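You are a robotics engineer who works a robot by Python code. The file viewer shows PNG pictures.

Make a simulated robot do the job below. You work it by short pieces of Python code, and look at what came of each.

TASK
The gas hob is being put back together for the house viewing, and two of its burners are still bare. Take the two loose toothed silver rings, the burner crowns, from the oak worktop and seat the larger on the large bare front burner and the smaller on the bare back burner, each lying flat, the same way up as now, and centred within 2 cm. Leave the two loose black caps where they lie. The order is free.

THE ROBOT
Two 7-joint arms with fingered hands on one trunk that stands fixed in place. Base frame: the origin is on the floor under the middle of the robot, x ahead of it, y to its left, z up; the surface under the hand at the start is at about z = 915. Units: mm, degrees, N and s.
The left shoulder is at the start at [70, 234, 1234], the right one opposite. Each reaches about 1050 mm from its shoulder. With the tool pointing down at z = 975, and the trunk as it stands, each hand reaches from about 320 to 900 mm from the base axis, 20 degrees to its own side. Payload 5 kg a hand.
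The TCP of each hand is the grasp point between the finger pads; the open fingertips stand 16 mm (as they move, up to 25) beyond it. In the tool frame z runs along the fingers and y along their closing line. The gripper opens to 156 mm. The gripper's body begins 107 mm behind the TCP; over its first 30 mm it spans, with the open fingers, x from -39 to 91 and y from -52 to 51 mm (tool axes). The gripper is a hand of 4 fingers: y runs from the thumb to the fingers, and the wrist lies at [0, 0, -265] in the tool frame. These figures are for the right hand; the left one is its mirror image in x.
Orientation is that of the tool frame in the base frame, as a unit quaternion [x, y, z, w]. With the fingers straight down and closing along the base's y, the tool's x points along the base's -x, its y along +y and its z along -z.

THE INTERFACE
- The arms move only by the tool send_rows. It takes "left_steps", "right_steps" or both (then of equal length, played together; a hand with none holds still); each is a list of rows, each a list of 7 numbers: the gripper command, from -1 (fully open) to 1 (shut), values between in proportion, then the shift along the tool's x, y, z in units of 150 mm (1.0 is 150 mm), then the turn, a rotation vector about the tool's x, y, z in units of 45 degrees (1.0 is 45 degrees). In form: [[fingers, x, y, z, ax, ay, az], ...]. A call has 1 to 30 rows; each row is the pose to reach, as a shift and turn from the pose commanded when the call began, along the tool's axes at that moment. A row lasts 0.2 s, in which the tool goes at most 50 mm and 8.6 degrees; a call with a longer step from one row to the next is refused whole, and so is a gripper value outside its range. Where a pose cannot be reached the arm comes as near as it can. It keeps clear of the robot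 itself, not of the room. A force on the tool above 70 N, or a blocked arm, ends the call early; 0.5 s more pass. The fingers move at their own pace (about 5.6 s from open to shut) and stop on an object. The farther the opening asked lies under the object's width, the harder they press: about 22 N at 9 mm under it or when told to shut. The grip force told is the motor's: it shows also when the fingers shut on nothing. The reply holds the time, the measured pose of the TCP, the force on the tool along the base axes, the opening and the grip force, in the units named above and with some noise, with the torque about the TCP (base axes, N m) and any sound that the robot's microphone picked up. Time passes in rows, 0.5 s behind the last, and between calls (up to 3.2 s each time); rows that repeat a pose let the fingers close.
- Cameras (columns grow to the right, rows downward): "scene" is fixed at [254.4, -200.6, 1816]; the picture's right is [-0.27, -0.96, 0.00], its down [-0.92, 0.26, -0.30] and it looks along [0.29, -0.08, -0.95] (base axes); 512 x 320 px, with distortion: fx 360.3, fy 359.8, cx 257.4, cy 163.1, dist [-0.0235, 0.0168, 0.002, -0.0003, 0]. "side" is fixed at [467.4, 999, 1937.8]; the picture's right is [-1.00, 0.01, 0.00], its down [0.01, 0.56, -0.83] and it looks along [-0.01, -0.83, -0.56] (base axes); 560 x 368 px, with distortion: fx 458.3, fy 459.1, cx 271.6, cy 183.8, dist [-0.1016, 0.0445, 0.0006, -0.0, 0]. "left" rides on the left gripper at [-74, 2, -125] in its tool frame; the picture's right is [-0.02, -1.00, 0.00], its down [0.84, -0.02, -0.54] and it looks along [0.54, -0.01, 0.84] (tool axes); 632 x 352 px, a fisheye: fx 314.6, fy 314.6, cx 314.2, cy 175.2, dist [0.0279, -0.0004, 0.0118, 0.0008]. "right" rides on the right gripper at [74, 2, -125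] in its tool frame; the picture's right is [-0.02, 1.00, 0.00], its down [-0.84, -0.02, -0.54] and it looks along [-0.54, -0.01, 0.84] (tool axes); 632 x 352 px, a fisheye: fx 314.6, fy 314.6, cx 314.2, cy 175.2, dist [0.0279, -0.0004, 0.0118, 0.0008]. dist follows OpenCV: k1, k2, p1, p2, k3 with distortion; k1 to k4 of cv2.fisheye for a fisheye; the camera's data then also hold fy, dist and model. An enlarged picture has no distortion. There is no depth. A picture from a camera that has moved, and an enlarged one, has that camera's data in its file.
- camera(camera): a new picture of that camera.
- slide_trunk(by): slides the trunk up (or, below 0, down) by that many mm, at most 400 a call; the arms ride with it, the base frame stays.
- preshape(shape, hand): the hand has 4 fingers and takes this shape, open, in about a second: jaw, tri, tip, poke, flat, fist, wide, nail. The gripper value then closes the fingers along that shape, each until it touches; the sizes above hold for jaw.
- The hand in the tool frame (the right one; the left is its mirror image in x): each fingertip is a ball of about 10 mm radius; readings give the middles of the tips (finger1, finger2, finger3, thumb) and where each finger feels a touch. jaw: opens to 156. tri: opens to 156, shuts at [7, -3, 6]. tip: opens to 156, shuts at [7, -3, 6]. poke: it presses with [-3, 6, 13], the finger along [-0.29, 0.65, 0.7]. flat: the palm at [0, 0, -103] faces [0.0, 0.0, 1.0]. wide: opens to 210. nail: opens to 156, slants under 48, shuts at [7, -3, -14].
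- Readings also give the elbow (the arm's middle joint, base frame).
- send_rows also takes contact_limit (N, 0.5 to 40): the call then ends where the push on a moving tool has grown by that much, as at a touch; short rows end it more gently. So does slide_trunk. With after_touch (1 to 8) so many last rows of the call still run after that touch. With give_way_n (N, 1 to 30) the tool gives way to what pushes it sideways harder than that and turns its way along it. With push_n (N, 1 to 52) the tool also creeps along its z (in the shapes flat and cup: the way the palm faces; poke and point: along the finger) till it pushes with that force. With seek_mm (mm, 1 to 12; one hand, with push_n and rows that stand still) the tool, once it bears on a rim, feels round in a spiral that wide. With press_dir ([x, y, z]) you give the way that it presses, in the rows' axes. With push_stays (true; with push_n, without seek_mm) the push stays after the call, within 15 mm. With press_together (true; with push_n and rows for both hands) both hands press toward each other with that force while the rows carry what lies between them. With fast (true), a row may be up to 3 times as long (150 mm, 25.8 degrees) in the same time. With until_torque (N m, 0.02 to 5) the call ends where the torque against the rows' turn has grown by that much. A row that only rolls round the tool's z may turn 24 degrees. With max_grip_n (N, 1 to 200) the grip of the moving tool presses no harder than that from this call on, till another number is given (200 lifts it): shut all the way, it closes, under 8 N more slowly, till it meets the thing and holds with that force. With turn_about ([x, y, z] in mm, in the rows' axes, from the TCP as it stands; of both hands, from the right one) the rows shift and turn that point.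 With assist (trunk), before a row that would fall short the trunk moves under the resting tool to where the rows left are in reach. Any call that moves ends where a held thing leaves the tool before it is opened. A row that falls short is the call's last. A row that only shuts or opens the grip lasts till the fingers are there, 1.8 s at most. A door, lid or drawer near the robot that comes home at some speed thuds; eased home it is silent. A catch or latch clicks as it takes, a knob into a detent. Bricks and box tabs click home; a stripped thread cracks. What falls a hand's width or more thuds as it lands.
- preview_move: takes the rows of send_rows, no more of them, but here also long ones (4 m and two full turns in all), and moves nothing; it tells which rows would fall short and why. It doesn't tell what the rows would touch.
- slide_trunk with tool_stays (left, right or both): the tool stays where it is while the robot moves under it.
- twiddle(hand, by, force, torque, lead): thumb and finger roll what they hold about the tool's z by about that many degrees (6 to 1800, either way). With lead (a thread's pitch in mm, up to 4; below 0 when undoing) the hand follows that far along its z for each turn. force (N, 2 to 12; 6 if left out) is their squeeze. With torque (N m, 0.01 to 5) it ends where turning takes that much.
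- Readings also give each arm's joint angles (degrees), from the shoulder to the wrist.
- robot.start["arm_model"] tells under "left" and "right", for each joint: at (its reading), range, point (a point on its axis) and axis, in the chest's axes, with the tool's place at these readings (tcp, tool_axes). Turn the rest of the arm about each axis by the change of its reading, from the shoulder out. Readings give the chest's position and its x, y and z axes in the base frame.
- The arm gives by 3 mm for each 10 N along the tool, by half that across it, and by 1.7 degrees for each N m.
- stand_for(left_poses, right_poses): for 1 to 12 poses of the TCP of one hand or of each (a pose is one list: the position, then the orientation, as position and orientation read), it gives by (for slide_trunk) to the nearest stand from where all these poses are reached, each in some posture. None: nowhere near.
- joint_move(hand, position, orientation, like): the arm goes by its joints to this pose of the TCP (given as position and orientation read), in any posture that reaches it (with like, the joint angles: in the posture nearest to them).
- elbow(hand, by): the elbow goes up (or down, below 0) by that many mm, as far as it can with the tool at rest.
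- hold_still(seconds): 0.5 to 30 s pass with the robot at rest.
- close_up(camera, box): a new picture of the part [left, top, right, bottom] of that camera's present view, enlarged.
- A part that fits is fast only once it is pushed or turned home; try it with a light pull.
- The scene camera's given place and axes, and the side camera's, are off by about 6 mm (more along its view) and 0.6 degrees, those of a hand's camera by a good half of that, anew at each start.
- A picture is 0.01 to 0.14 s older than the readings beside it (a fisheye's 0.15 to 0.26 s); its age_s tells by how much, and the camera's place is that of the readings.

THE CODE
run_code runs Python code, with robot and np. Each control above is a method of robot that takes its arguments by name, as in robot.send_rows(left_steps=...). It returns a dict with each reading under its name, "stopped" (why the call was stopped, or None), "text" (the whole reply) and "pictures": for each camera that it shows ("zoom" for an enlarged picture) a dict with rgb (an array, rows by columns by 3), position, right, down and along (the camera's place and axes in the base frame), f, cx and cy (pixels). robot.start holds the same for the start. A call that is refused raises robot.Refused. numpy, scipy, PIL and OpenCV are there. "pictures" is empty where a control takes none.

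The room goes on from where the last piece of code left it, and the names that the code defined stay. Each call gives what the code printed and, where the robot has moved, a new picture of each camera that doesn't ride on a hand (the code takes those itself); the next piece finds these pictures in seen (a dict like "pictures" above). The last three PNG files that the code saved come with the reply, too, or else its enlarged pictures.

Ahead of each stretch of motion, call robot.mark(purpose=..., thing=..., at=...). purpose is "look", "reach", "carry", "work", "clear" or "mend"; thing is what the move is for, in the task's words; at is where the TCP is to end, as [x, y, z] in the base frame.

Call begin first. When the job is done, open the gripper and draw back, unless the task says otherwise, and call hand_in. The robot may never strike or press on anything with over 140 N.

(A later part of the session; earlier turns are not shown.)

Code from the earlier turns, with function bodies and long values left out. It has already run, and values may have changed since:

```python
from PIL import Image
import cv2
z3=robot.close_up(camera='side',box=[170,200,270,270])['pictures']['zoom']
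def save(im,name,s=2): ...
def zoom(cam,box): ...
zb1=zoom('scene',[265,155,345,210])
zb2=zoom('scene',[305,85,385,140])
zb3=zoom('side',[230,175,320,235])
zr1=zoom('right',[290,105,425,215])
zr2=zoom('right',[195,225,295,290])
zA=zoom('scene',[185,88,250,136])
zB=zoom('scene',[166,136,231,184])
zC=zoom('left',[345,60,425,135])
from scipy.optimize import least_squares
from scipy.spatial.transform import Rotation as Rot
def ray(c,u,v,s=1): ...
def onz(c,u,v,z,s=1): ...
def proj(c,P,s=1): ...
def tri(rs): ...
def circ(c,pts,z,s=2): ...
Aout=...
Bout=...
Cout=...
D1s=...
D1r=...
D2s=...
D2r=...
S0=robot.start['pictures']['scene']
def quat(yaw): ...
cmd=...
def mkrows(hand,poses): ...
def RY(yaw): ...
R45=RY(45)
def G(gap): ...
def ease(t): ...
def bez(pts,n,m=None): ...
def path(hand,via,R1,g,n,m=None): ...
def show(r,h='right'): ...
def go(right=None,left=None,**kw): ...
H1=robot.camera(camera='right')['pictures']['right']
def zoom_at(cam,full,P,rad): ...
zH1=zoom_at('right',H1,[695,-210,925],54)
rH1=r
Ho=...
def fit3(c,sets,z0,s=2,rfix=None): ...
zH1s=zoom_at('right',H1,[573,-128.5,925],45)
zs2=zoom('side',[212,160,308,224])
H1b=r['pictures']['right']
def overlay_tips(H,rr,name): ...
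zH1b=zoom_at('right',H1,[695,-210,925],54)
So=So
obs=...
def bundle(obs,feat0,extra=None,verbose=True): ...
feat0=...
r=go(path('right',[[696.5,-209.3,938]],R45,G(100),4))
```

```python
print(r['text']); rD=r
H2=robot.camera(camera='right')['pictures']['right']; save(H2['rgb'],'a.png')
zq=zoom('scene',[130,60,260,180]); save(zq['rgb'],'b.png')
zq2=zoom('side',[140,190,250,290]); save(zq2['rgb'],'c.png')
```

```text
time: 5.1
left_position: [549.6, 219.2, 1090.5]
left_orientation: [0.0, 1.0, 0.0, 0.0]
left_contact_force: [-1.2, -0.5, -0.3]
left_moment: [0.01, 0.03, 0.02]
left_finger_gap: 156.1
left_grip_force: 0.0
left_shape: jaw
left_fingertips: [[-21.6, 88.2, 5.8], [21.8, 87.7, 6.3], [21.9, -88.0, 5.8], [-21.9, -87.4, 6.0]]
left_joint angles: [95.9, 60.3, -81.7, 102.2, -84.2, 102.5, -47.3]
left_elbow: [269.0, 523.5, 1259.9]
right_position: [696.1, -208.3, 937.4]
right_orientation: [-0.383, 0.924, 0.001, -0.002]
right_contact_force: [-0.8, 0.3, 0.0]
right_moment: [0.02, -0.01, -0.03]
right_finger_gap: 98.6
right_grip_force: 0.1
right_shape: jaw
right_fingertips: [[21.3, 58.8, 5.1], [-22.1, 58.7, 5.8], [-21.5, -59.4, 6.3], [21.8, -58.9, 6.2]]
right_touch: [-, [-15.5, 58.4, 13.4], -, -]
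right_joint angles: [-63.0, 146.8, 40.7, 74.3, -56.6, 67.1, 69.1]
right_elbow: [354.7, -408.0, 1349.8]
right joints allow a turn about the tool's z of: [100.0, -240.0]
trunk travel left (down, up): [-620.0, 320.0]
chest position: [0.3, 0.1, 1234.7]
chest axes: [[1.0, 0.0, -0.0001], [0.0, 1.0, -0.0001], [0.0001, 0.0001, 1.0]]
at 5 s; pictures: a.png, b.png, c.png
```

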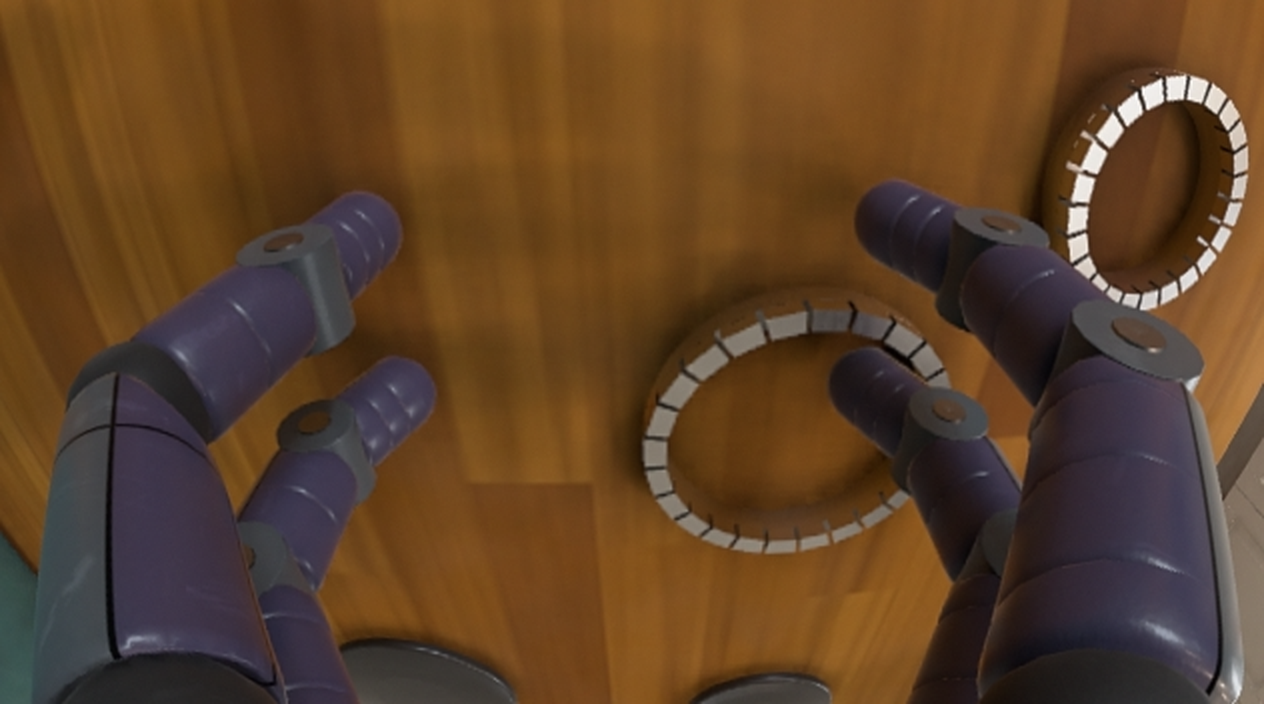

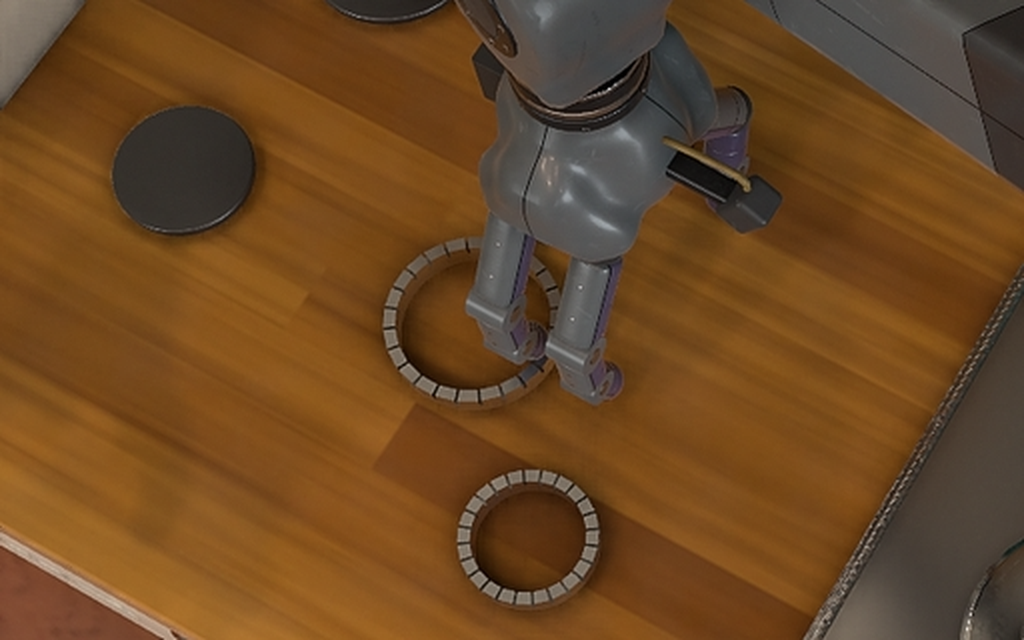

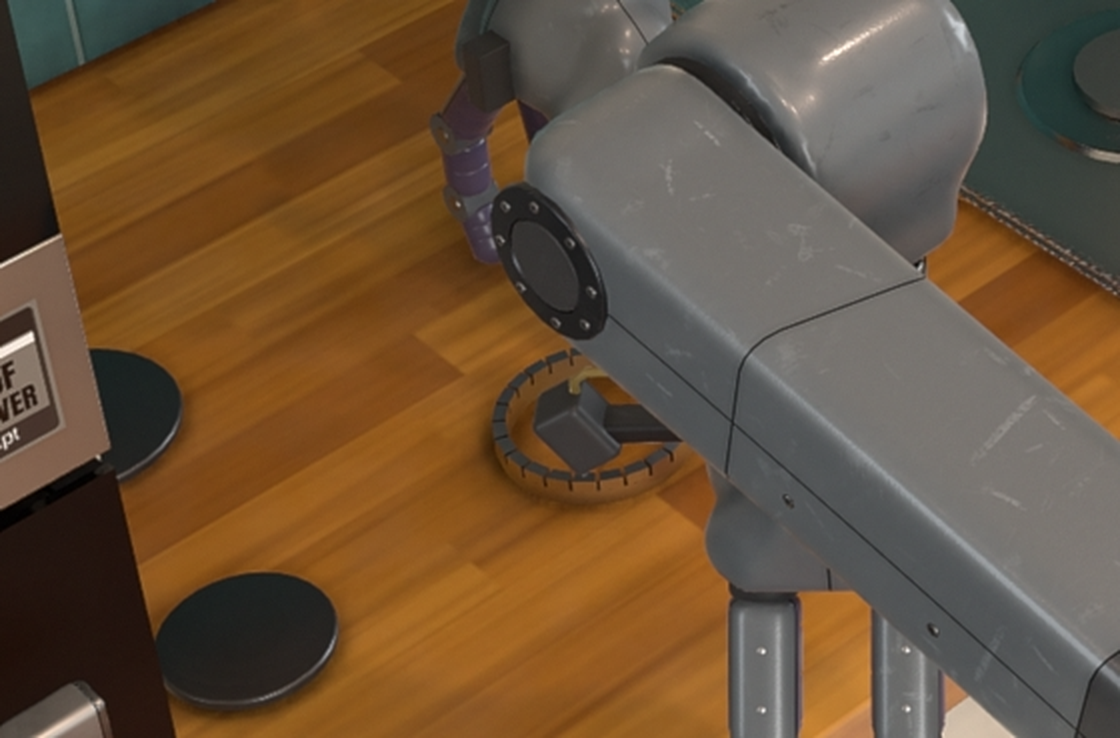

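```python
keep=cmd['right']; cmd['right']=[np.array([695,-210,990.]),R45]
print(np.round(mkrows('right',path('right',[[696.5,-209.3,938]],R45,G(100),4)),3).tolist()); cmd['right']=keep
pts=[(645,445),(657,403),(680,373),(720,340),(763,319),(810,310),(855,311),(895,322),(927,343),(946,370),(655,497),(690,531),(735,550),(765,554),(800,553),(835,544),(868,529),(895,513)]
for z in (926,930): print(circ(H2,pts,z))
zH2=zoom('right',[310,130,490,290]); save(zH2['rgb'],'a.png')
S1=seen['scene']
print('caps',onz(S0,173,50,922),onz(S1,133,91,922))
```

```text
[[-0.282, -0.002, -0.001, 0.054, 0.0, 0.0, 0.0], [-0.282, -0.005, -0.002, 0.173, 0.0, 0.0, 0.0], [-0.282, -0.009, -0.003, 0.292, 0.0, 0.0, 0.0], [-0.282, -0.01, -0.004, 0.347, 0.0, 0.0, 0.0]]
(array([ 697.9, -136.5]), np.float64(95.9), 0.37)
(array([ 696.4, -140.1]), np.float64(93.0), 0.36)
caps [ 922.7 -136.   922. ] [822.3  -1.5 922. ]
at 5 s; pictures: a.png
```

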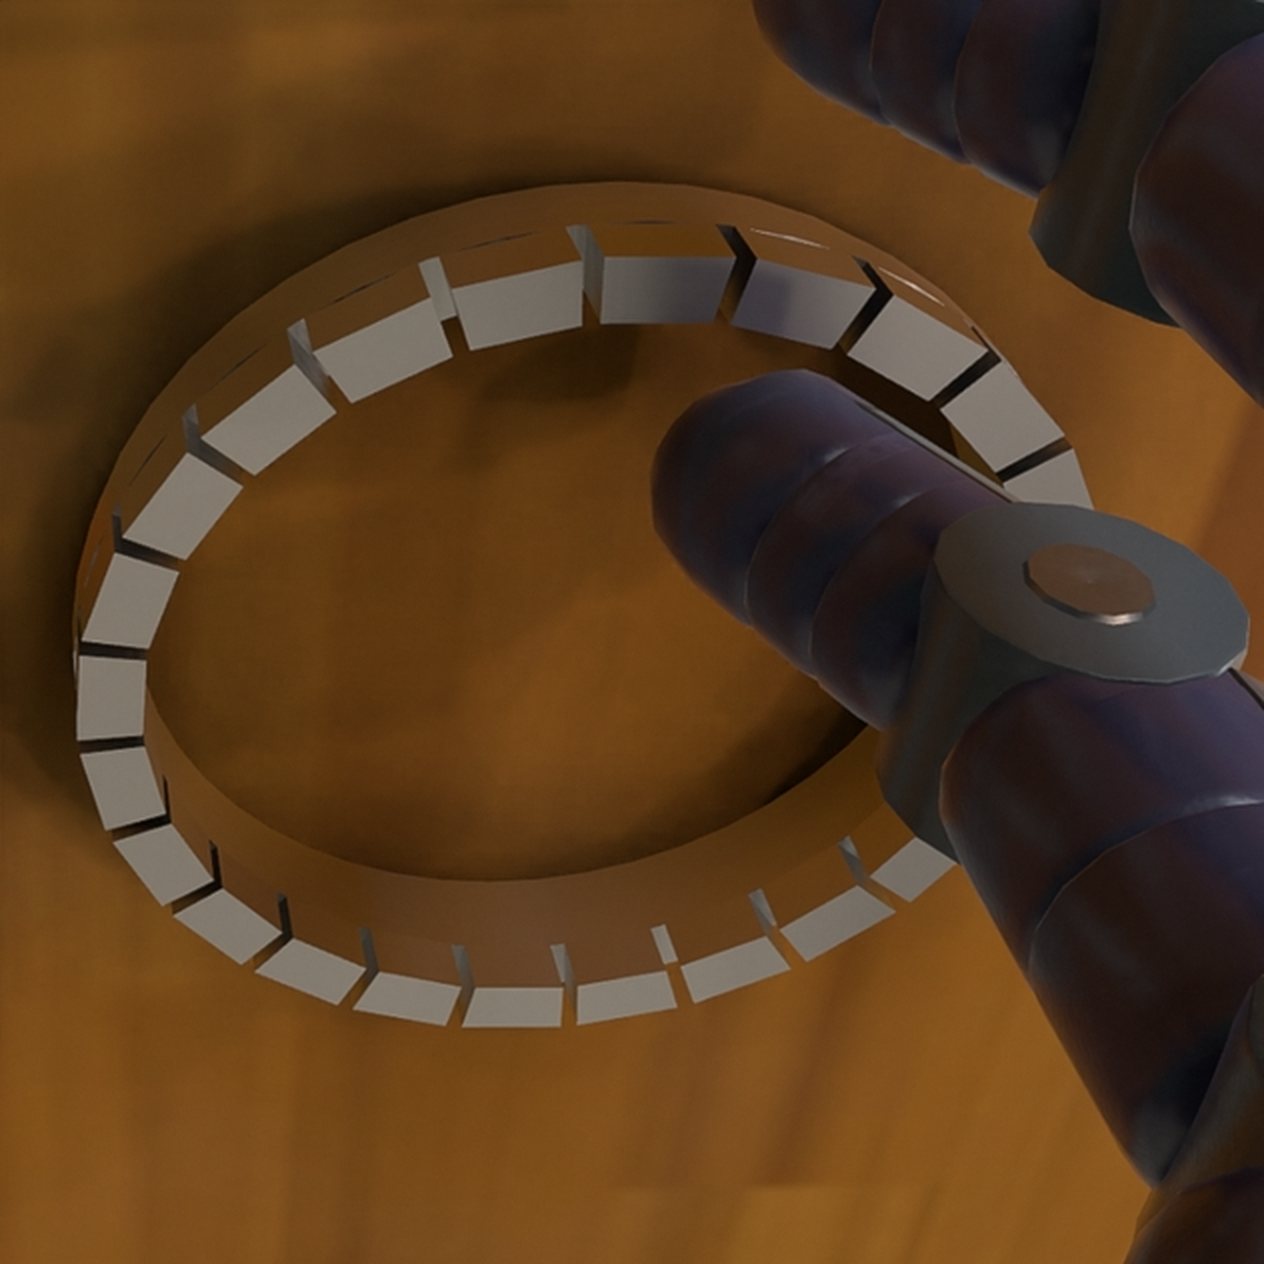

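```python
A2=[(79,656),(83,640),(115,554),(124,537),(189,455),(203,440),(295,365),(313,353),(429,298),(451,291),(581,261),(603,259),(734,258),(756,261),(874,288),(891,296),(988,350),(1001,361),(1065,435),(1073,450),(907,901),(894,911),(808,962),(790,968),(695,1002),(677,1006),(578,1024),(561,1026),(463,1026),(447,1025),(355,1007),(341,1004),(256,971),(243,964),(174,915),(164,904),(114,842),(108,830),(80,754),(78,740)]
obs2=obs+[('right','H2',zH2,'c','A2',A2[::2],.15),('right','H2',H2,'c','Bo',[(1180,74),(1220,89),(1243,125),(1249,165),(1238,225),(1205,277),(1160,305),(1068,225),(1080,170),(1112,115),(1145,85)],.5),
          ('scene',None,zq,'c','A2',[(384,318),(395,278),(425,250),(462,238),(548,272),(540,376),(505,397),(468,402),(425,391),(395,360)],.8)]
feat0['A2']=[697,-138,927,45.5]
ex=lambda g:[(g('A2')[2]-g('Ao')[2])/.1,(g('A2')[3]-g('Ao')[3])/.03]
sol=bundle(obs2,feat0,ex)
print(circ(zH2,A2,932))
```

```text
rms 1.9434845984996778
scene [-0.45, 1.08, -6.52, 0.05, -0.05, -0.13] +- [2.93, 3.11, 3.1, 0.18, 0.18, 0.15]
side [-3.45, 0.23, -1.51, -0.04, 0.05, -0.16] +- [3.74, 3.22, 4.67, 0.12, 0.14, 0.2]
left [0.0, 2.07, 1.98, 0.0, -0.01, 0.02] +- [1.43, 1.93, 2.2, 0.19, 0.19, 0.21]
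right [1.4, 0.58, 5.86, -0.1, 0.1, -0.01] +- [1.68, 1.61, 2.34, 0.09, 0.12, 0.14]
vH1 [-0.36, 0.21, -0.5, -0.0, -0.11, 0.22] +- [0.4, 0.37, 0.39, 0.07, 0.09, 0.12]
vH2 [0.39, -0.17, 0.26, -0.07, 0.16, -0.76] +- [0.41, 0.38, 0.37, 0.08, 0.11, 0.23]
vL0 [0.0, 0.06, 0.02, 0.0, -0.0, 0.0] +- [0.4, 0.4, 0.4, 0.08, 0.08, 0.08]
vR0 [0.02, -0.02, 0.24, 0.06, -0.01, 0.03] +- [0.39, 0.39, 0.41, 0.08, 0.08, 0.07]
Ao [697.13, -207.84, 926.55, 45.8] +- [1.68, 1.54, 2.58, 0.2]
Bo [572.1, -127.51, 927.1, 34.84] +- [1.38, 1.23, 2.55, 0.13]
D1 [441.69, -380.93, 929.78, 37.58] +- [1.58, 1.71, 2.99, 0.16]
D2 [607.59, -546.54, 929.79, 26.86] +- [2.13, 2.43, 2.99, 0.14]
jh [2.79] +- [0.33]
I1 [411.34, -427.76, 940.2] +- [1.66, 1.85, 3.03]
I2 [585.15, -585.95, 940.3] +- [2.18, 2.56, 3.04]
A2 [696.41, -136.45, 926.44, 45.81] +- [1.64, 1.5, 2.58, 0.2]
(array([ 695.7, -141.8]), np.float64(90.9), 0.1)
at 5 s; pictures: none, as the robot has not moved
```

```python
def show(r):
    print('stopped',r['stopped']); print('\n'.join(l for l in r['text'].split('\n') if not l.startswith(('left','chest','trunk'))))
tgt=[696.5,-137.7,950]
robot.mark(purpose='mend',thing='the larger burner crown',at=tgt)
r=go(path('right',[[696.5,-209.3,985],[696.5,-137.7,985],tgt],R45,G(104),9)); show(r); rH3=r
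H3=robot.camera(camera='right')['pictures']['right']; overlay_tips(H3,r,'a.png')
zH3=zoom_at('right',H3,[696.5,-138,928],56); save(zH3['rgb'],'b.png')
```

```text
stopped None
time: 6.7
right_position: [696.6, -164.5, 973.9]
right_orientation: [-0.383, 0.924, -0.002, 0.002]
right_contact_force: [0.4, -0.4, 0.4]
right_moment: [0.0, -0.01, -0.02]
right_finger_gap: 102.1
right_grip_force: 0.0
right_shape: jaw
right_fingertips: [[21.8, 60.7, 5.5], [-22.4, 62.0, 5.5], [-22.3, -61.1, 6.0], [22.2, -61.2, 6.4]]
right_joint angles: [-66.4, 146.7, 52.8, 73.8, -63.9, 74.1, 75.3]
right_elbow: [357.5, -405.1, 1337.3]
right hand out of reach, approached as far as the arm can: row 6 (row 6: joint 1, 2 at its end (1 is at the shoulder); short by 13.0 mm and 0.0 degrees)
right joints allow a turn about the tool's z of: [90.0, -240.0]
at 7 s; pictures: scene, side, a.png, b.png
```

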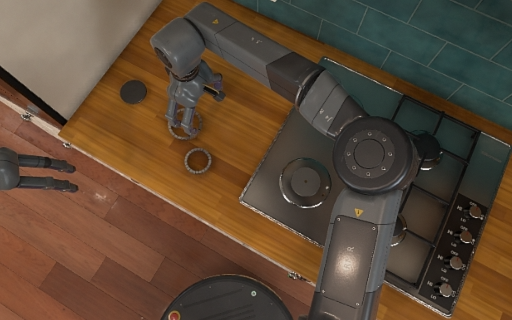

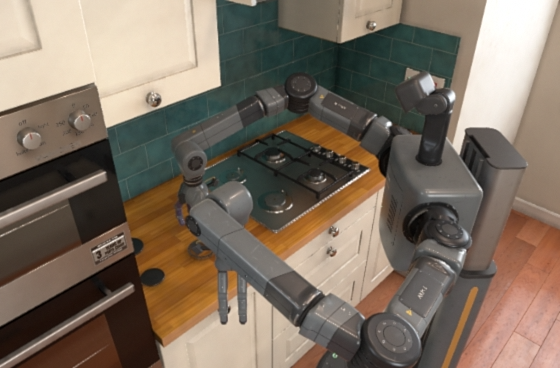

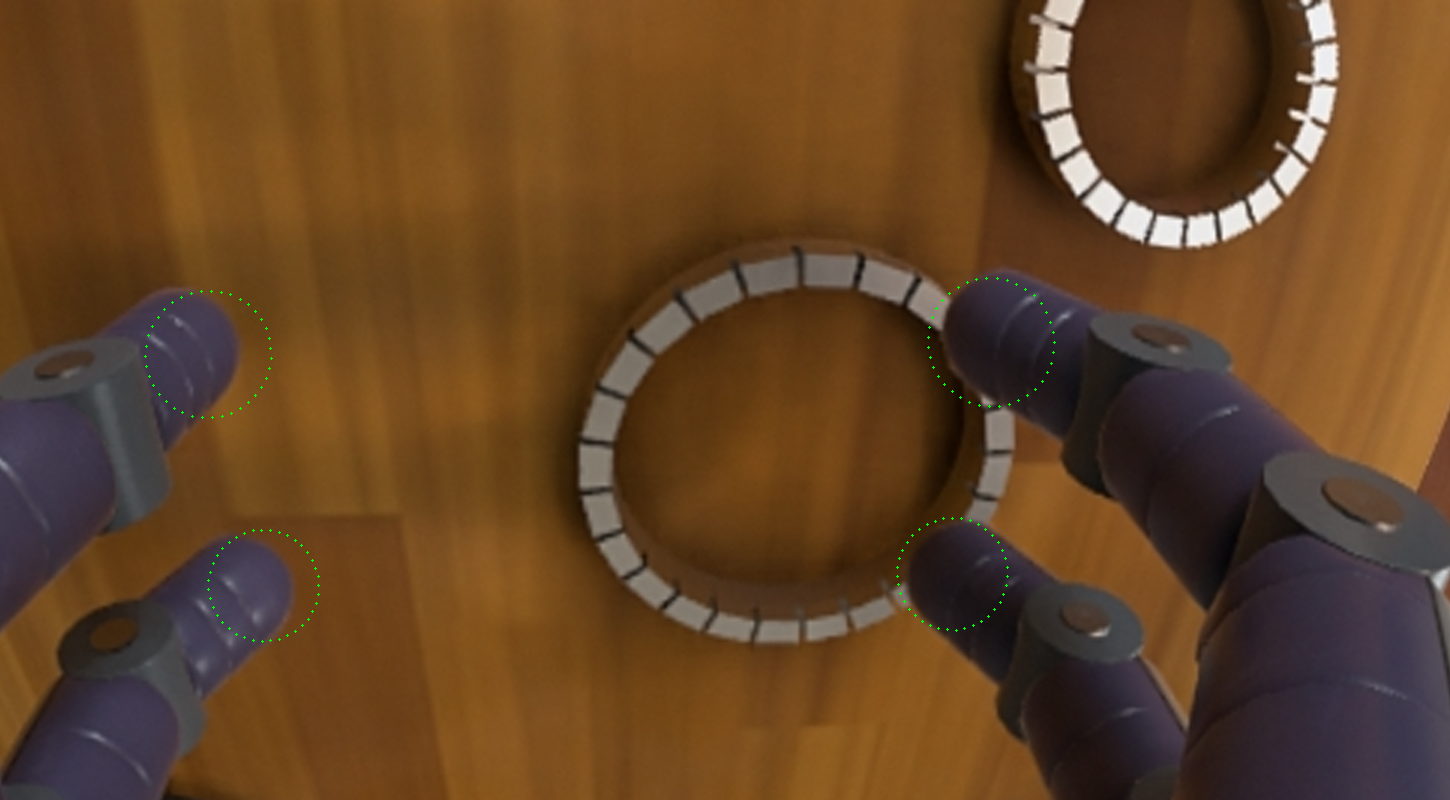

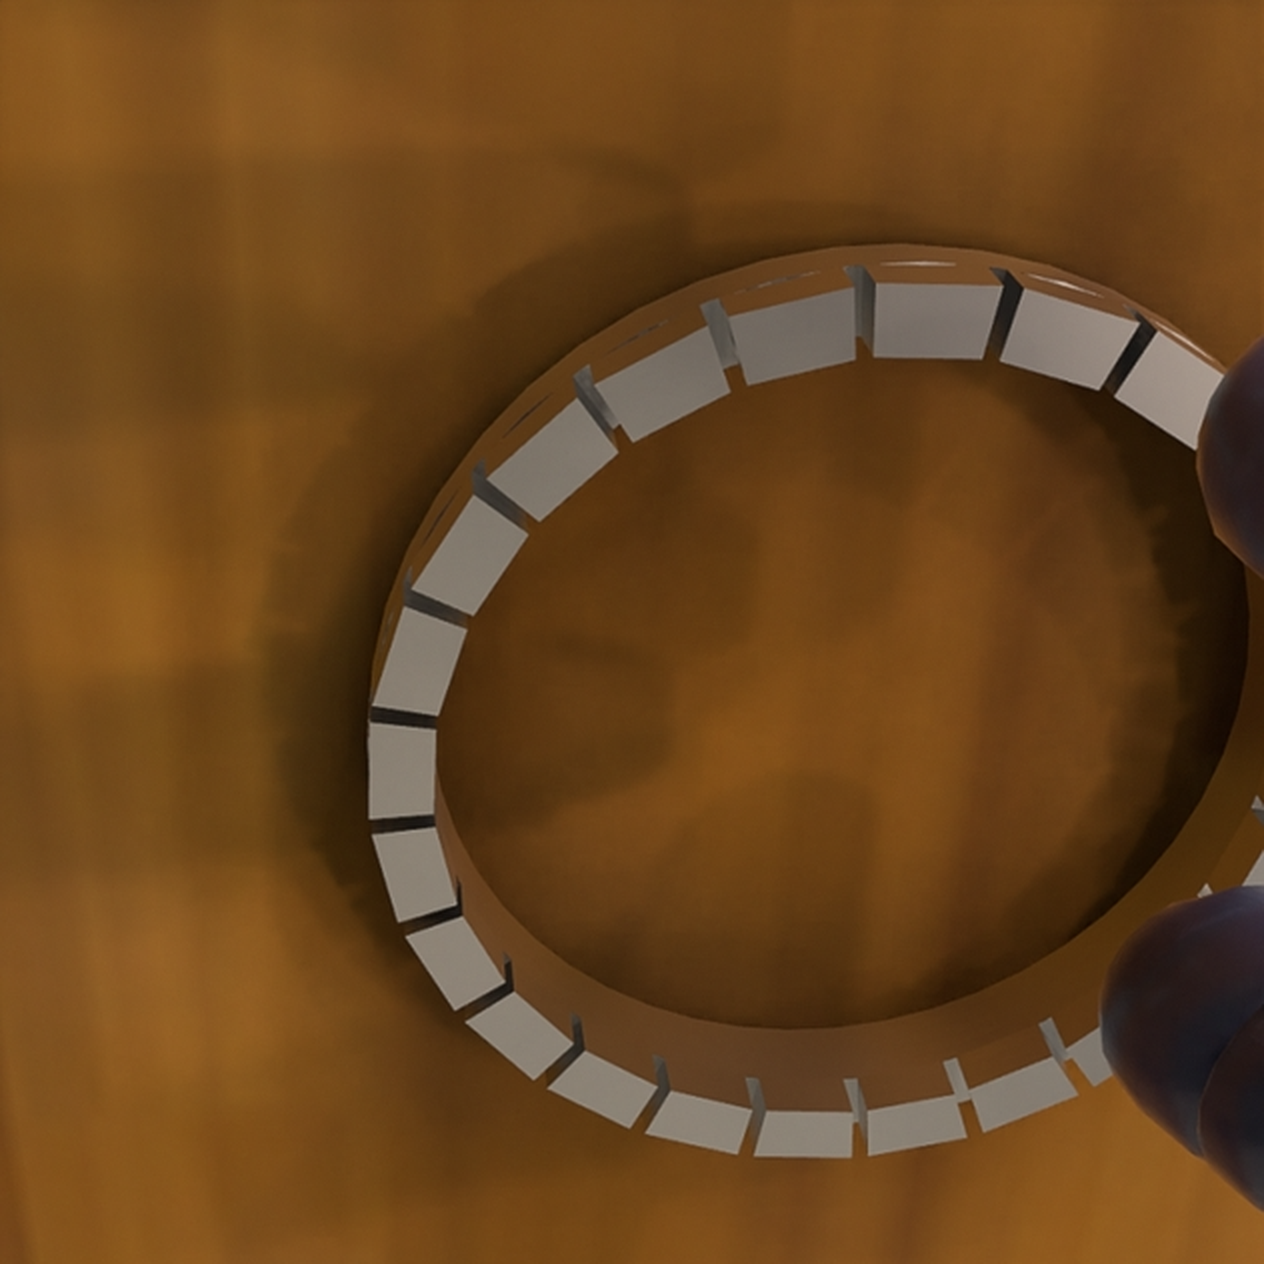

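```python
print(robot.preview_move(right_steps=[[G(104),0,0,0,0,0,0]])['text'])
cmd['right']=[np.array(r['right_position']),R45]
print(robot.preview_move(right_steps=mkrows('right',[(G(104),p,R45) for p in ([696.5,-137.7,950],[696.5,-137.7,926])]))['text'])
allp=[[696.5,-137.7,926],[696.5,-137.7,990],[572,-129,926],[441,-381,935],[605,-547,935],[441,-381,1000]]
print(robot.stand_for(right_poses=[p+list(quat(45)) for p in allp])['text'])
AM=robot.start['arm_model']['right']
def fk(qq):
    R=Rot.identity();t=np.zeros(3);pts=[]
    for i in range(7):
        p=np.array(AM['point'][i]);a=np.array(AM['axis'][i]);Ri=Rot.from_rotvec(a/np.linalg.norm(a)*(qq[i]-AM['at'][i]),degrees=True)
        pts.append(R.apply(p)+t)
        t=R.apply(p-Ri.apply(p))+t;R=R*Ri
    return R.apply(AM['tcp'])+t,R*Rot.from_matrix(np.array(AM['tool_axes']).T),pts
qn=np.array(r['right_joint angles']); print(fk(qn)[0]+r['chest position'],fk(qn)[1].as_quat().round(3).tolist(),r['chest position'])
lo,hi=np.array(AM['range']).T
def ik(p,R,cz,q0,w=.02):
    f=lambda q:np.r_[fk(q)[0]+[0,0,cz]-p,5*(fk(q)[1]*R.inv()).as_rotvec(degrees=True),w*(q-q0)]
    s=least_squares(f,np.clip(q0,lo+.01,hi-.01),bounds=(lo,hi)); return s.x,np.linalg.norm(s.fun[:6])
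for dz in (0,-40,-80,-120,-160,-200):
    print(dz)
    for p in allp:
        qq,e=ik(np.array(p),R45,1234+dz,qn); print('  ',p,qq.round(0),round(e,1),(fk(qq)[2][3]+[0,0,1234+dz]).round(0))
```

```text
every row is in reach
right fingertips at the last pose, as now bent (base frame): [[638.0, -137.0, 968.0], [668.0, -105.0, 968.0], [755.0, -192.0, 968.0], [724.0, -223.0, 968.0]]
right hand would fall short: row 1, 2 (row 1: joint 1, 2 at its end (1 is at the shoulder); short by 33.0 mm and 0.0 degrees; another posture of the arm reaches the last pose; with assist the robot looks for a place from which the rows are in reach)
right fingertips at the last pose, as now bent (base frame): [[638.0, -110.0, 920.0], [668.0, -78.0, 920.0], [755.0, -165.0, 920.0], [724.0, -196.0, 920.0]]
by: 0.0
[ 697.3 -164.6  973.6] [-0.383, 0.924, -0.002, 0.002] [0.7, -0.2, 1233.4]
0
   [696.5, -137.7, 926] [-66. 147.  48.  79. -63.  65.  78.] 22.4 [ 360. -404. 1339.]
   [696.5, -137.7, 990] [-66. 147.  55.  75. -64.  75.  78.] 9.2 [ 360. -402. 1343.]
   [572, -129, 926] [-62. 140.  50.  99. -71.  67.  92.] 0.0 [ 331. -441. 1348.]
   [441, -381, 935] [-65.  84.  62. 119. -94.  88.  69.] 0.0 [  70. -586. 1217.]
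   [605, -547, 935] [-59. 107.  46.  75. -78.  78.  42.] 0.0 [ 188. -563. 1278.]
   [441, -381, 1000] [-60.  84.  66. 119. -90.  96.  69.] 0.0 [  72. -586. 1220.]
-40
   [696.5, -137.7, 926] [-66. 147.  53.  76. -64.  71.  78.] 13.4 [ 360. -403. 1302.]
   [696.5, -137.7, 990] [-66. 147.  60.  73. -66.  81.  78.] 4.3 [ 360. -401. 1305.]
   [572, -129, 926] [-59. 139.  51.  99. -69.  70.  91.] 0.0 [ 321. -446. 1321.]
   [441, -381, 935] [-62.  84.  64. 120. -91.  93.  69.] 0.0 [  70. -586. 1179.]
   [605, -547, 935] [-56. 106.  48.  75. -79.  83.  42.] 0.0 [ 183. -564. 1244.]
   [441, -381, 1000] [-57.  85.  68. 118. -87. 101.  70.] 0.0 [  78. -586. 1185.]
-80
   [696.5, -137.7, 926] [-66. 147.  57.  74. -65.  77.  78.] 6.9 [ 360. -402. 1264.]
   [696.5, -137.7, 990] [-66. 147.  65.  71. -67.  86.  78.] 2.0 [ 359. -400. 1268.]
   [572, -129, 926] [-56. 138.  53.  99. -67.  74.  91.] 0.0 [ 312. -449. 1293.]
   [441, -381, 935] [-59.  85.  67. 119. -89.  98.  69.] 0.0 [  74. -586. 1142.]
   [605, -547, 935] [-53. 106.  49.  75. -79.  88.  42.] 0.0 [ 181. -563. 1211.]
   [441, -381, 1000] [-53.  87.  69. 117. -84. 105.  70.] 0.0 [  87. -586. 1153.]
-120
   [696.5, -137.7, 926] [-66. 147.  62.  72. -66.  83.  78.] 3.1 [ 360. -400. 1227.]
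   [696.5, -137.7, 990] [-66. 147.  70.  69. -69.  91.  78.] 2.3 [ 359. -399. 1231.]
   [572, -129, 926] [-54. 138.  54.  98. -65.  78.  90.] 0.0 [ 304. -450. 1264.]
   [441, -381, 935] [-56.  86.  68. 118. -86. 102.  70.] 0.0 [  81. -586. 1108.]
   [605, -547, 935] [-50. 107.  50.  74. -79.  92.  42.] 0.0 [ 182. -562. 1180.]
   [441, -381, 1000] [ 16. 129. -14. 117. -54.  79.  58.] 0.0 [  42. -513. 1328.]
-160
   [696.5, -137.7, 926] [-66. 147.  67.  70. -68.  88.  78.] 1.8 [ 359. -399. 1189.]
   [696.5, -137.7, 990] [-66. 147.  75.  67. -71.  96.  78.] 5.1 [ 358. -398. 1194.]
   [572, -129, 926] [-51. 138.  56.  97. -63.  82.  89.] 0.0 [ 297. -450. 1235.]
   [441, -381, 935] [ 14. 130. -16. 118. -54.  74.  57.] 0.0 [  47. -508. 1295.]
   [605, -547, 935] [-47. 109.  51.  72. -79.  96.  42.] 0.0 [ 184. -558. 1151.]
   [441, -381, 1000] [-46.  92.  71. 112. -79. 113.  71.] 0.0 [ 108. -583. 1097.]
-200
   [696.5, -137.7, 926] [-66. 147.  72.  68. -70.  93.  78.] 3.1 [ 359. -399. 1152.]
   [696.5, -137.7, 990] [-66. 147.  81.  65. -73. 100.  77.] 10.5 [ 357. -398. 1156.]
   [572, -129, 926] [-49. 138.  58.  95. -61.  86.  88.] 0.0 [ 292. -448. 1206.]
   [441, -381, 935] [ 17. 127. -12. 116. -55.  82.  58.] 0.0 [  41. -518. 1241.]
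   [605, -547, 935] [-45. 111.  51.  70. -78.  99.  41.] 0.0 [ 188. -554. 1125.]
   [441, -381, 1000] [-32.  95.  60. 109. -75. 115.  71.] 0.0 [ 116. -580. 1078.]
at 7 s; pictures: scene, side
```

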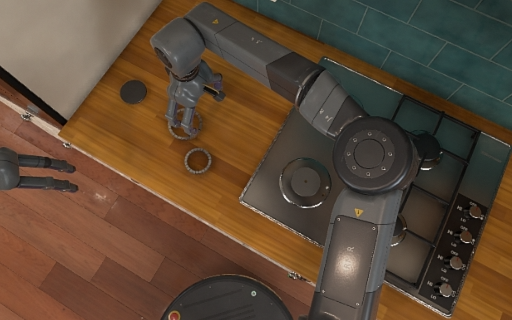

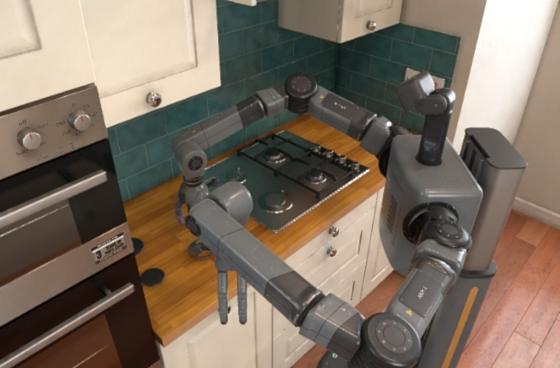

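```python
def RT(t): return R45*Rot.from_euler('y',-t,degrees=True)
print(RT(2).apply([0,0,-265]))
for dz in (-100,-120,-140):
    for t in (1,1.5,2,2.5):
        print(dz,t,[(ik(np.array(p),RT(t),1234+dz,qn+[8,-8,0,0,0,0,0])[0][:2].round(1).tolist(),round(ik(np.array(p),RT(t),1234+dz,qn)[1],1)) for p in ([696.5,-137.7,927],[696.5,-137.7,955])])
```

```text
[ -6.5  -6.5 264.8]
-100 1 [([-66.0, 147.0], np.float64(1.2)), ([-65.4, 147.0], np.float64(0.0))]
-100 1.5 [([-65.7, 147.0], np.float64(0.0)), ([-64.3, 147.0], np.float64(0.0))]
-100 2 [([-64.7, 147.0], np.float64(0.0)), ([-63.2, 147.0], np.float64(0.0))]
-100 2.5 [([-63.8, 147.0], np.float64(0.0)), ([-62.2, 147.0], np.float64(0.0))]
-120 1 [([-65.7, 147.0], np.float64(0.0)), ([-64.8, 147.0], np.float64(0.0))]
-120 1.5 [([-64.6, 147.0], np.float64(0.0)), ([-63.6, 147.0], np.float64(0.0))]
-120 2 [([-63.6, 147.0], np.float64(0.0)), ([-62.5, 147.0], np.float64(0.0))]
-120 2.5 [([-62.6, 147.0], np.float64(0.0)), ([-61.4, 147.0], np.float64(0.0))]
-140 1 [([-65.0, 147.0], np.float64(0.0)), ([-64.7, 147.0], np.float64(0.0))]
-140 1.5 [([-63.9, 147.0], np.float64(0.0)), ([-63.3, 147.0], np.float64(0.0))]
-140 2 [([-62.8, 147.0], np.float64(0.0)), ([-62.1, 147.0], np.float64(0.0))]
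-140 2.5 [([-61.7, 147.0], np.float64(0.0)), ([-61.0, 147.0], np.float64(0.0))]
at 7 s; pictures: none, as the robot has not moved
```

```python
robot.mark(purpose='mend',thing='the larger burner crown',at=[696.5,-137.7,932])
r=robot.slide_trunk(by=-120,tool_stays='right'); print(r['text'])
import re
def sync(r,R):
    cmd['right']=[np.array(r['right_position'],float),R]
sync(r,R45)
print(robot.preview_move(right_steps=[[G(104),0,0,0,0,0,0]])['text'])
RG=RT(1.7)
print(robot.preview_move(right_steps=mkrows('right',[(G(104),p,RG) for p in ([696.5,-137.7,950],[696.5,-137.7,925],[696.5,-137.7,960],[600,-230,1000],[441,-381,975],[441,-381,938])]))['text'])
```

```text
time: 9.2
left_position: [550.1, 217.8, 970.5]
left_orientation: [0.0, 1.0, 0.0, 0.0]
left_contact_force: [0.4, 0.7, 0.6]
left_moment: [-0.01, 0.0, -0.04]
left_finger_gap: 156.1
left_grip_force: 0.0
left_shape: jaw
left_fingertips: [[-21.6, 88.2, 5.8], [21.8, 87.7, 6.3], [21.9, -88.0, 5.8], [-21.9, -87.4, 6.0]]
left_joint angles: [96.0, 60.3, -81.5, 102.1, -84.1, 102.7, -47.3]
left_elbow: [273.5, 522.0, 1139.8]
right_position: [697.0, -164.2, 974.1]
right_orientation: [-0.383, 0.924, -0.001, 0.003]
right_contact_force: [0.8, -0.5, 1.1]
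right_moment: [0.04, 0.01, 0.02]
right_finger_gap: 102.1
right_grip_force: 0.0
right_shape: jaw
right_fingertips: [[21.8, 60.7, 5.5], [-22.4, 62.0, 5.5], [-22.3, -61.1, 6.0], [22.2, -61.2, 6.4]]
right_joint angles: [-59.3, 146.8, 57.2, 70.7, -61.5, 85.3, 73.9]
right_elbow: [342.3, -405.5, 1254.6]
trunk travel left (down, up): [-500.0, 440.0]
chest position: [0.1, -0.2, 1114.0]
chest axes: [[1.0, 0.0, -0.0001], [0.0, 1.0, 0.0], [0.0001, 0.0, 1.0]]
every row is in reach
right fingertips at the last pose, as now bent (base frame): [[638.0, -137.0, 968.0], [669.0, -105.0, 968.0], [756.0, -192.0, 968.0], [725.0, -223.0, 968.0]]
every row is in reach
right fingertips at the last pose, as now bent (base frame): [[383.0, -354.0, 930.0], [413.0, -322.0, 931.0], [500.0, -409.0, 931.0], [469.0, -440.0, 930.0]]
at 9 s; pictures: scene, side
```

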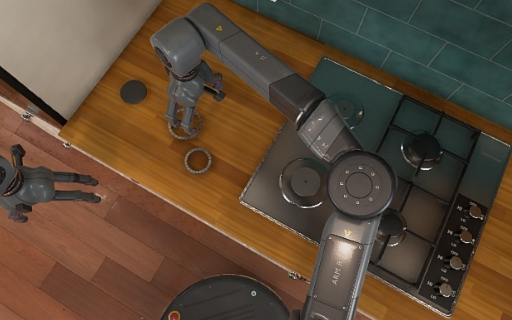

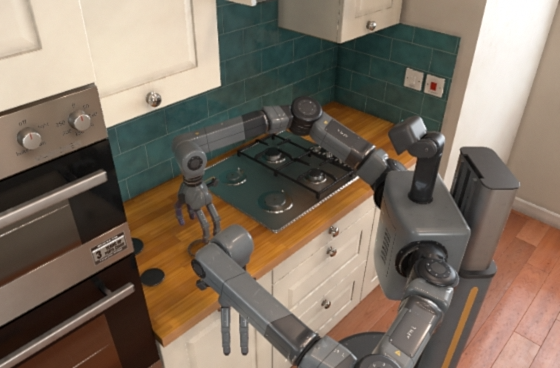

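```python
tgt=[696.3,-137.7,948]
robot.mark(purpose='reach',thing='the larger burner crown',at=[696.3,-137.7,932])
r=go(path('right',[[696.3,-139,972],tgt],RG,G(104),5)); show(r); rH4=r
H4=robot.camera(camera='right')['pictures']['right']; overlay_tips(H4,r,'a.png')
zH4=zoom_at('right',H4,[696.5,-138,930],56); save(zH4['rgb'],'b.png')
```

```text
stopped None
time: 10.6
right_position: [696.2, -138.1, 947.2]
right_orientation: [-0.383, 0.923, 0.007, 0.014]
right_contact_force: [-0.4, -0.1, 0.0]
right_moment: [0.0, -0.01, 0.0]
right_finger_gap: 102.1
right_grip_force: 0.0
right_shape: jaw
right_fingertips: [[21.8, 60.7, 5.5], [-22.4, 62.0, 5.5], [-22.3, -61.1, 6.0], [22.2, -61.2, 6.4]]
right_joint angles: [-64.1, 146.7, 62.1, 72.1, -65.1, 83.3, 77.3]
right_elbow: [355.1, -398.6, 1236.0]
right joints allow a turn about the tool's z of: [90.0, -250.0]
at 11 s; pictures: scene, side, a.png, b.png
```

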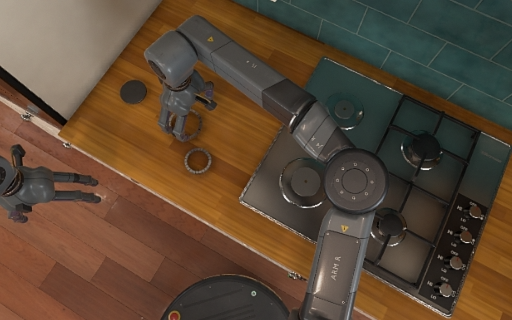

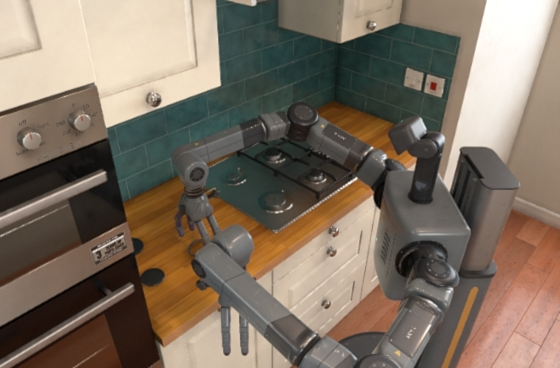

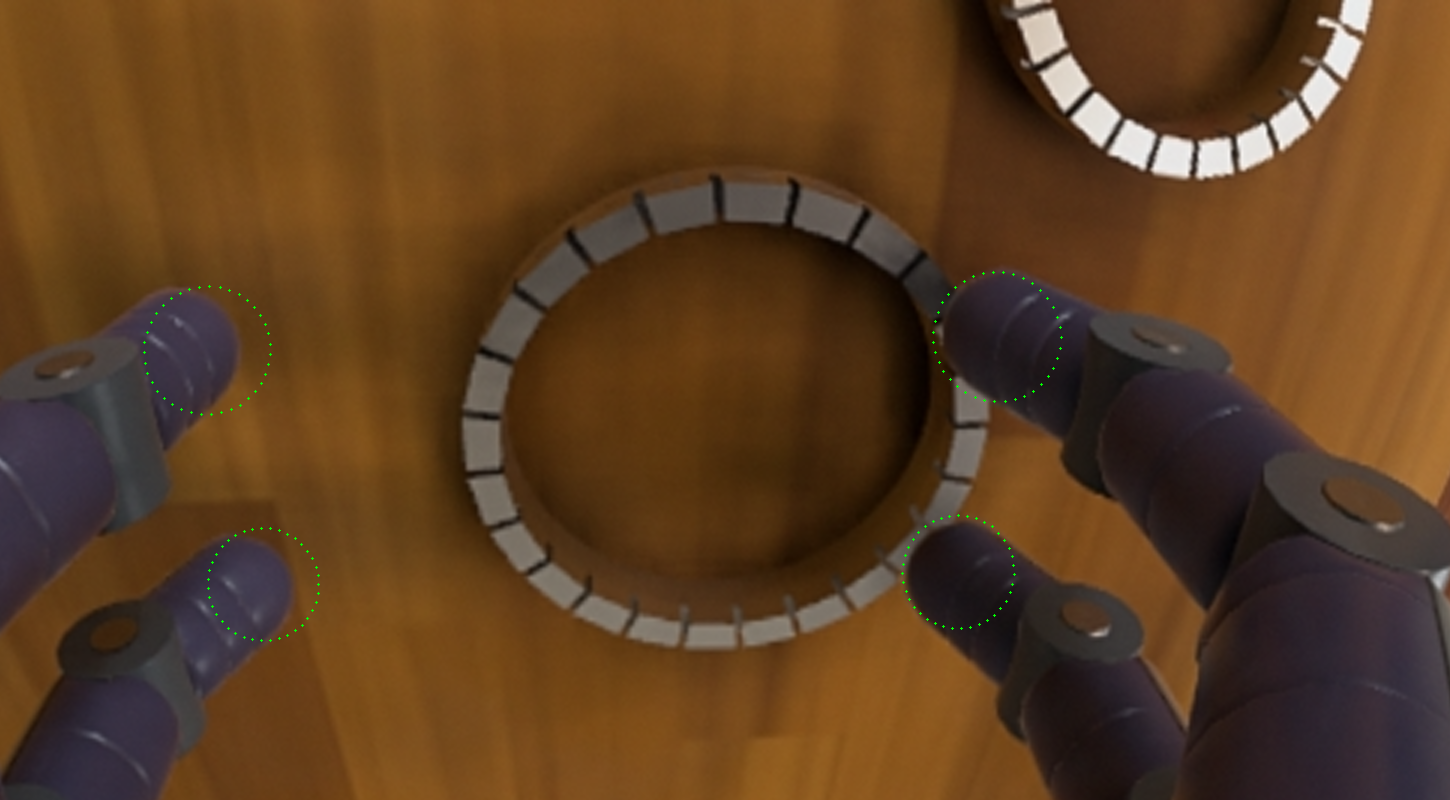

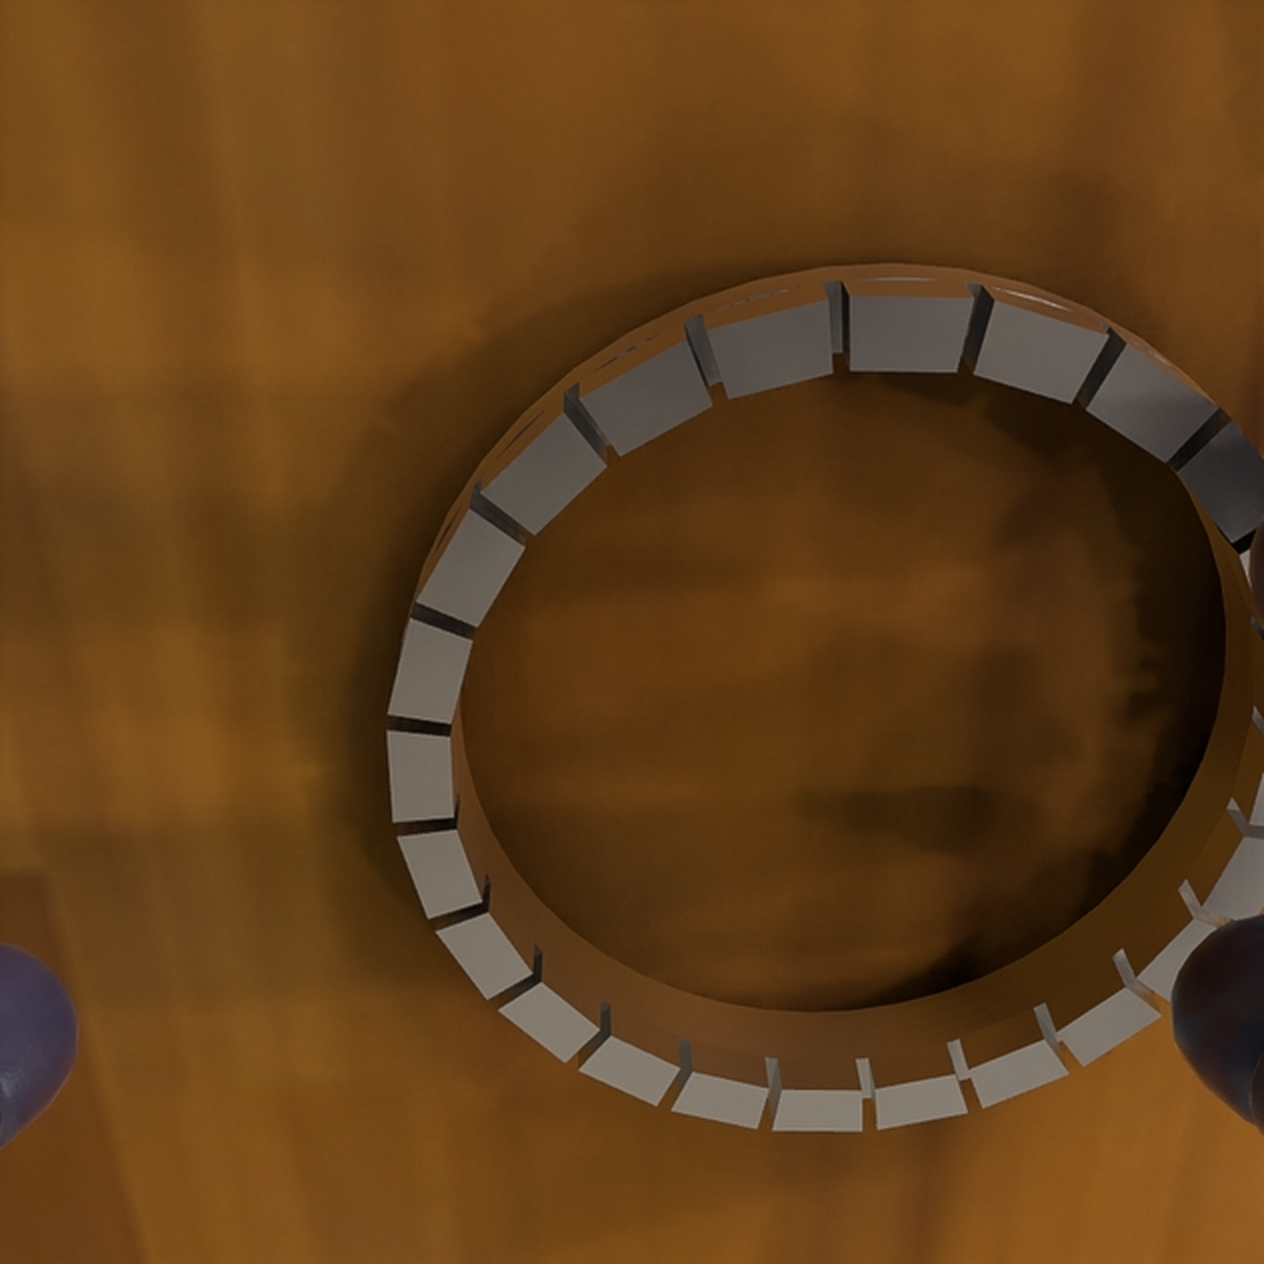

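```python
A3=[(369,723),(373,706),(405,606),(413,588),(475,497),(488,480),(577,398),(596,385),(708,329),(729,321),(854,289),(875,286),(1001,286),(1022,289),(1138,321),(1156,330),(1096,1086),(1076,1094),(985,1132),(967,1137),(869,1155),(851,1157),(754,1156),(738,1154),(646,1133),(632,1128),(548,1087),(535,1078),(466,1020),(456,1009),(406,935),(399,921),(372,835),(370,820)]
A4=[(388,731),(388,713),(411,618),(417,601),(470,511),(483,495),(564,414),(581,402),(686,342),(707,333),(828,301),(849,298),(972,298),(993,301),(1106,334),(1125,342),(1218,407),(1232,420),(1160,1016),(1084,1065),(1069,1073),(983,1107),(967,1112),(878,1129),(861,1131),(773,1130),(757,1128),(672,1110),(657,1105),(579,1069),(566,1061),(500,1009),(488,998),(437,931),(429,918),(398,838),(394,822)]
print(circ(zH3,A3,932),circ(zH4,A4,932))
obs3=obs+[('right','H3',zH3,'c','A2',A3[::2],.15),('right','H4',zH4,'c','A2',A4[::2],.15)]
sol=bundle(obs3,feat0,ex)
qn=np.array(rH4['right_joint angles'])
c=sol['A2'][:2]
for dz in (-120,-150,-180):
    for t in (2,3,4,5,6):
        qq,e=ik(np.r_[c,929],RT(t),1234+dz,qn)
        print(dz,t,qq[:2].round(1),round(e,1))
```

```text
(array([ 682.9, -119.2]), np.float64(92.3), 0.09) (array([ 682.9, -120.3]), np.float64(90.3), 0.08)
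rms 0.758645068620209
scene [2.28, 0.78, -9.65, 0.04, -0.15, -0.21] +- [3.03, 3.08, 3.09, 0.18, 0.18, 0.15]
side [-1.43, 0.28, -3.74, -0.04, -0.03, -0.1] +- [3.46, 3.22, 4.79, 0.12, 0.14, 0.19]
left [0.17, 1.66, 1.51, 0.02, -0.0, 0.02] +- [1.43, 1.87, 2.19, 0.19, 0.19, 0.21]
right [0.04, 0.55, 5.98, -0.01, -0.0, 0.04] +- [1.62, 1.6, 2.31, 0.1, 0.12, 0.14]
vH1 [-0.04, 0.23, -0.34, -0.04, -0.01, 0.08] +- [0.39, 0.4, 0.38, 0.08, 0.07, 0.08]
vH3 [0.04, -0.27, 2.29, 0.06, -0.03, -0.02] +- [0.32, 0.34, 0.51, 0.08, 0.07, 0.08]
vH4 [-0.04, 0.12, -0.68, -0.03, 0.03, 0.02] +- [0.32, 0.33, 0.45, 0.07, 0.07, 0.08]
vL0 [0.01, 0.05, 0.01, 0.0, -0.0, 0.0] +- [0.4, 0.4, 0.4, 0.08, 0.08, 0.08]
vR0 [0.04, -0.06, 0.13, 0.01, 0.01, -0.08] +- [0.39, 0.39, 0.4, 0.07, 0.07, 0.08]
Ao [697.79, -208.69, 926.41, 45.74] +- [1.64, 1.53, 2.54, 0.2]
Bo [572.45, -128.03, 926.05, 34.96] +- [1.35, 1.23, 2.52, 0.13]
D1 [441.9, -382.63, 928.49, 37.71] +- [1.53, 1.69, 2.92, 0.16]
D2 [608.67, -548.76, 928.43, 26.97] +- [2.07, 2.4, 2.93, 0.14]
jh [2.85] +- [0.32]
I1 [411.54, -429.6, 938.98] +- [1.62, 1.82, 2.97]
I2 [586.07, -588.29, 939.15] +- [2.12, 2.53, 2.98]
A2 [686.03, -116.83, 926.42, 45.75] +- [1.6, 1.5, 2.54, 0.2]
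-120 2 [-65.9 147. ] 0.0
-120 3 [-64.8 146.6] 0.0
-120 4 [-64.8 145.7] 0.0
-120 5 [-64.7 144.9] 0.0
-120 6 [-64.6 144.1] 0.0
-150 2 [-65. 147.] 0.0
-150 3 [-63.  146.8] 0.0
-150 4 [-62.9 146. ] 0.0
-150 5 [-62.8 145.2] 0.0
-150 6 [-62.8 144.4] 0.0
-180 2 [-65.2 147. ] 0.0
-180 3 [-62.2 147. ] 0.0
-180 4 [-61.1 146.5] 0.0
-180 5 [-61.1 145.7] 0.0
-180 6 [-61.  144.9] 0.0
at 11 s; pictures: none, as the robot has not moved
```

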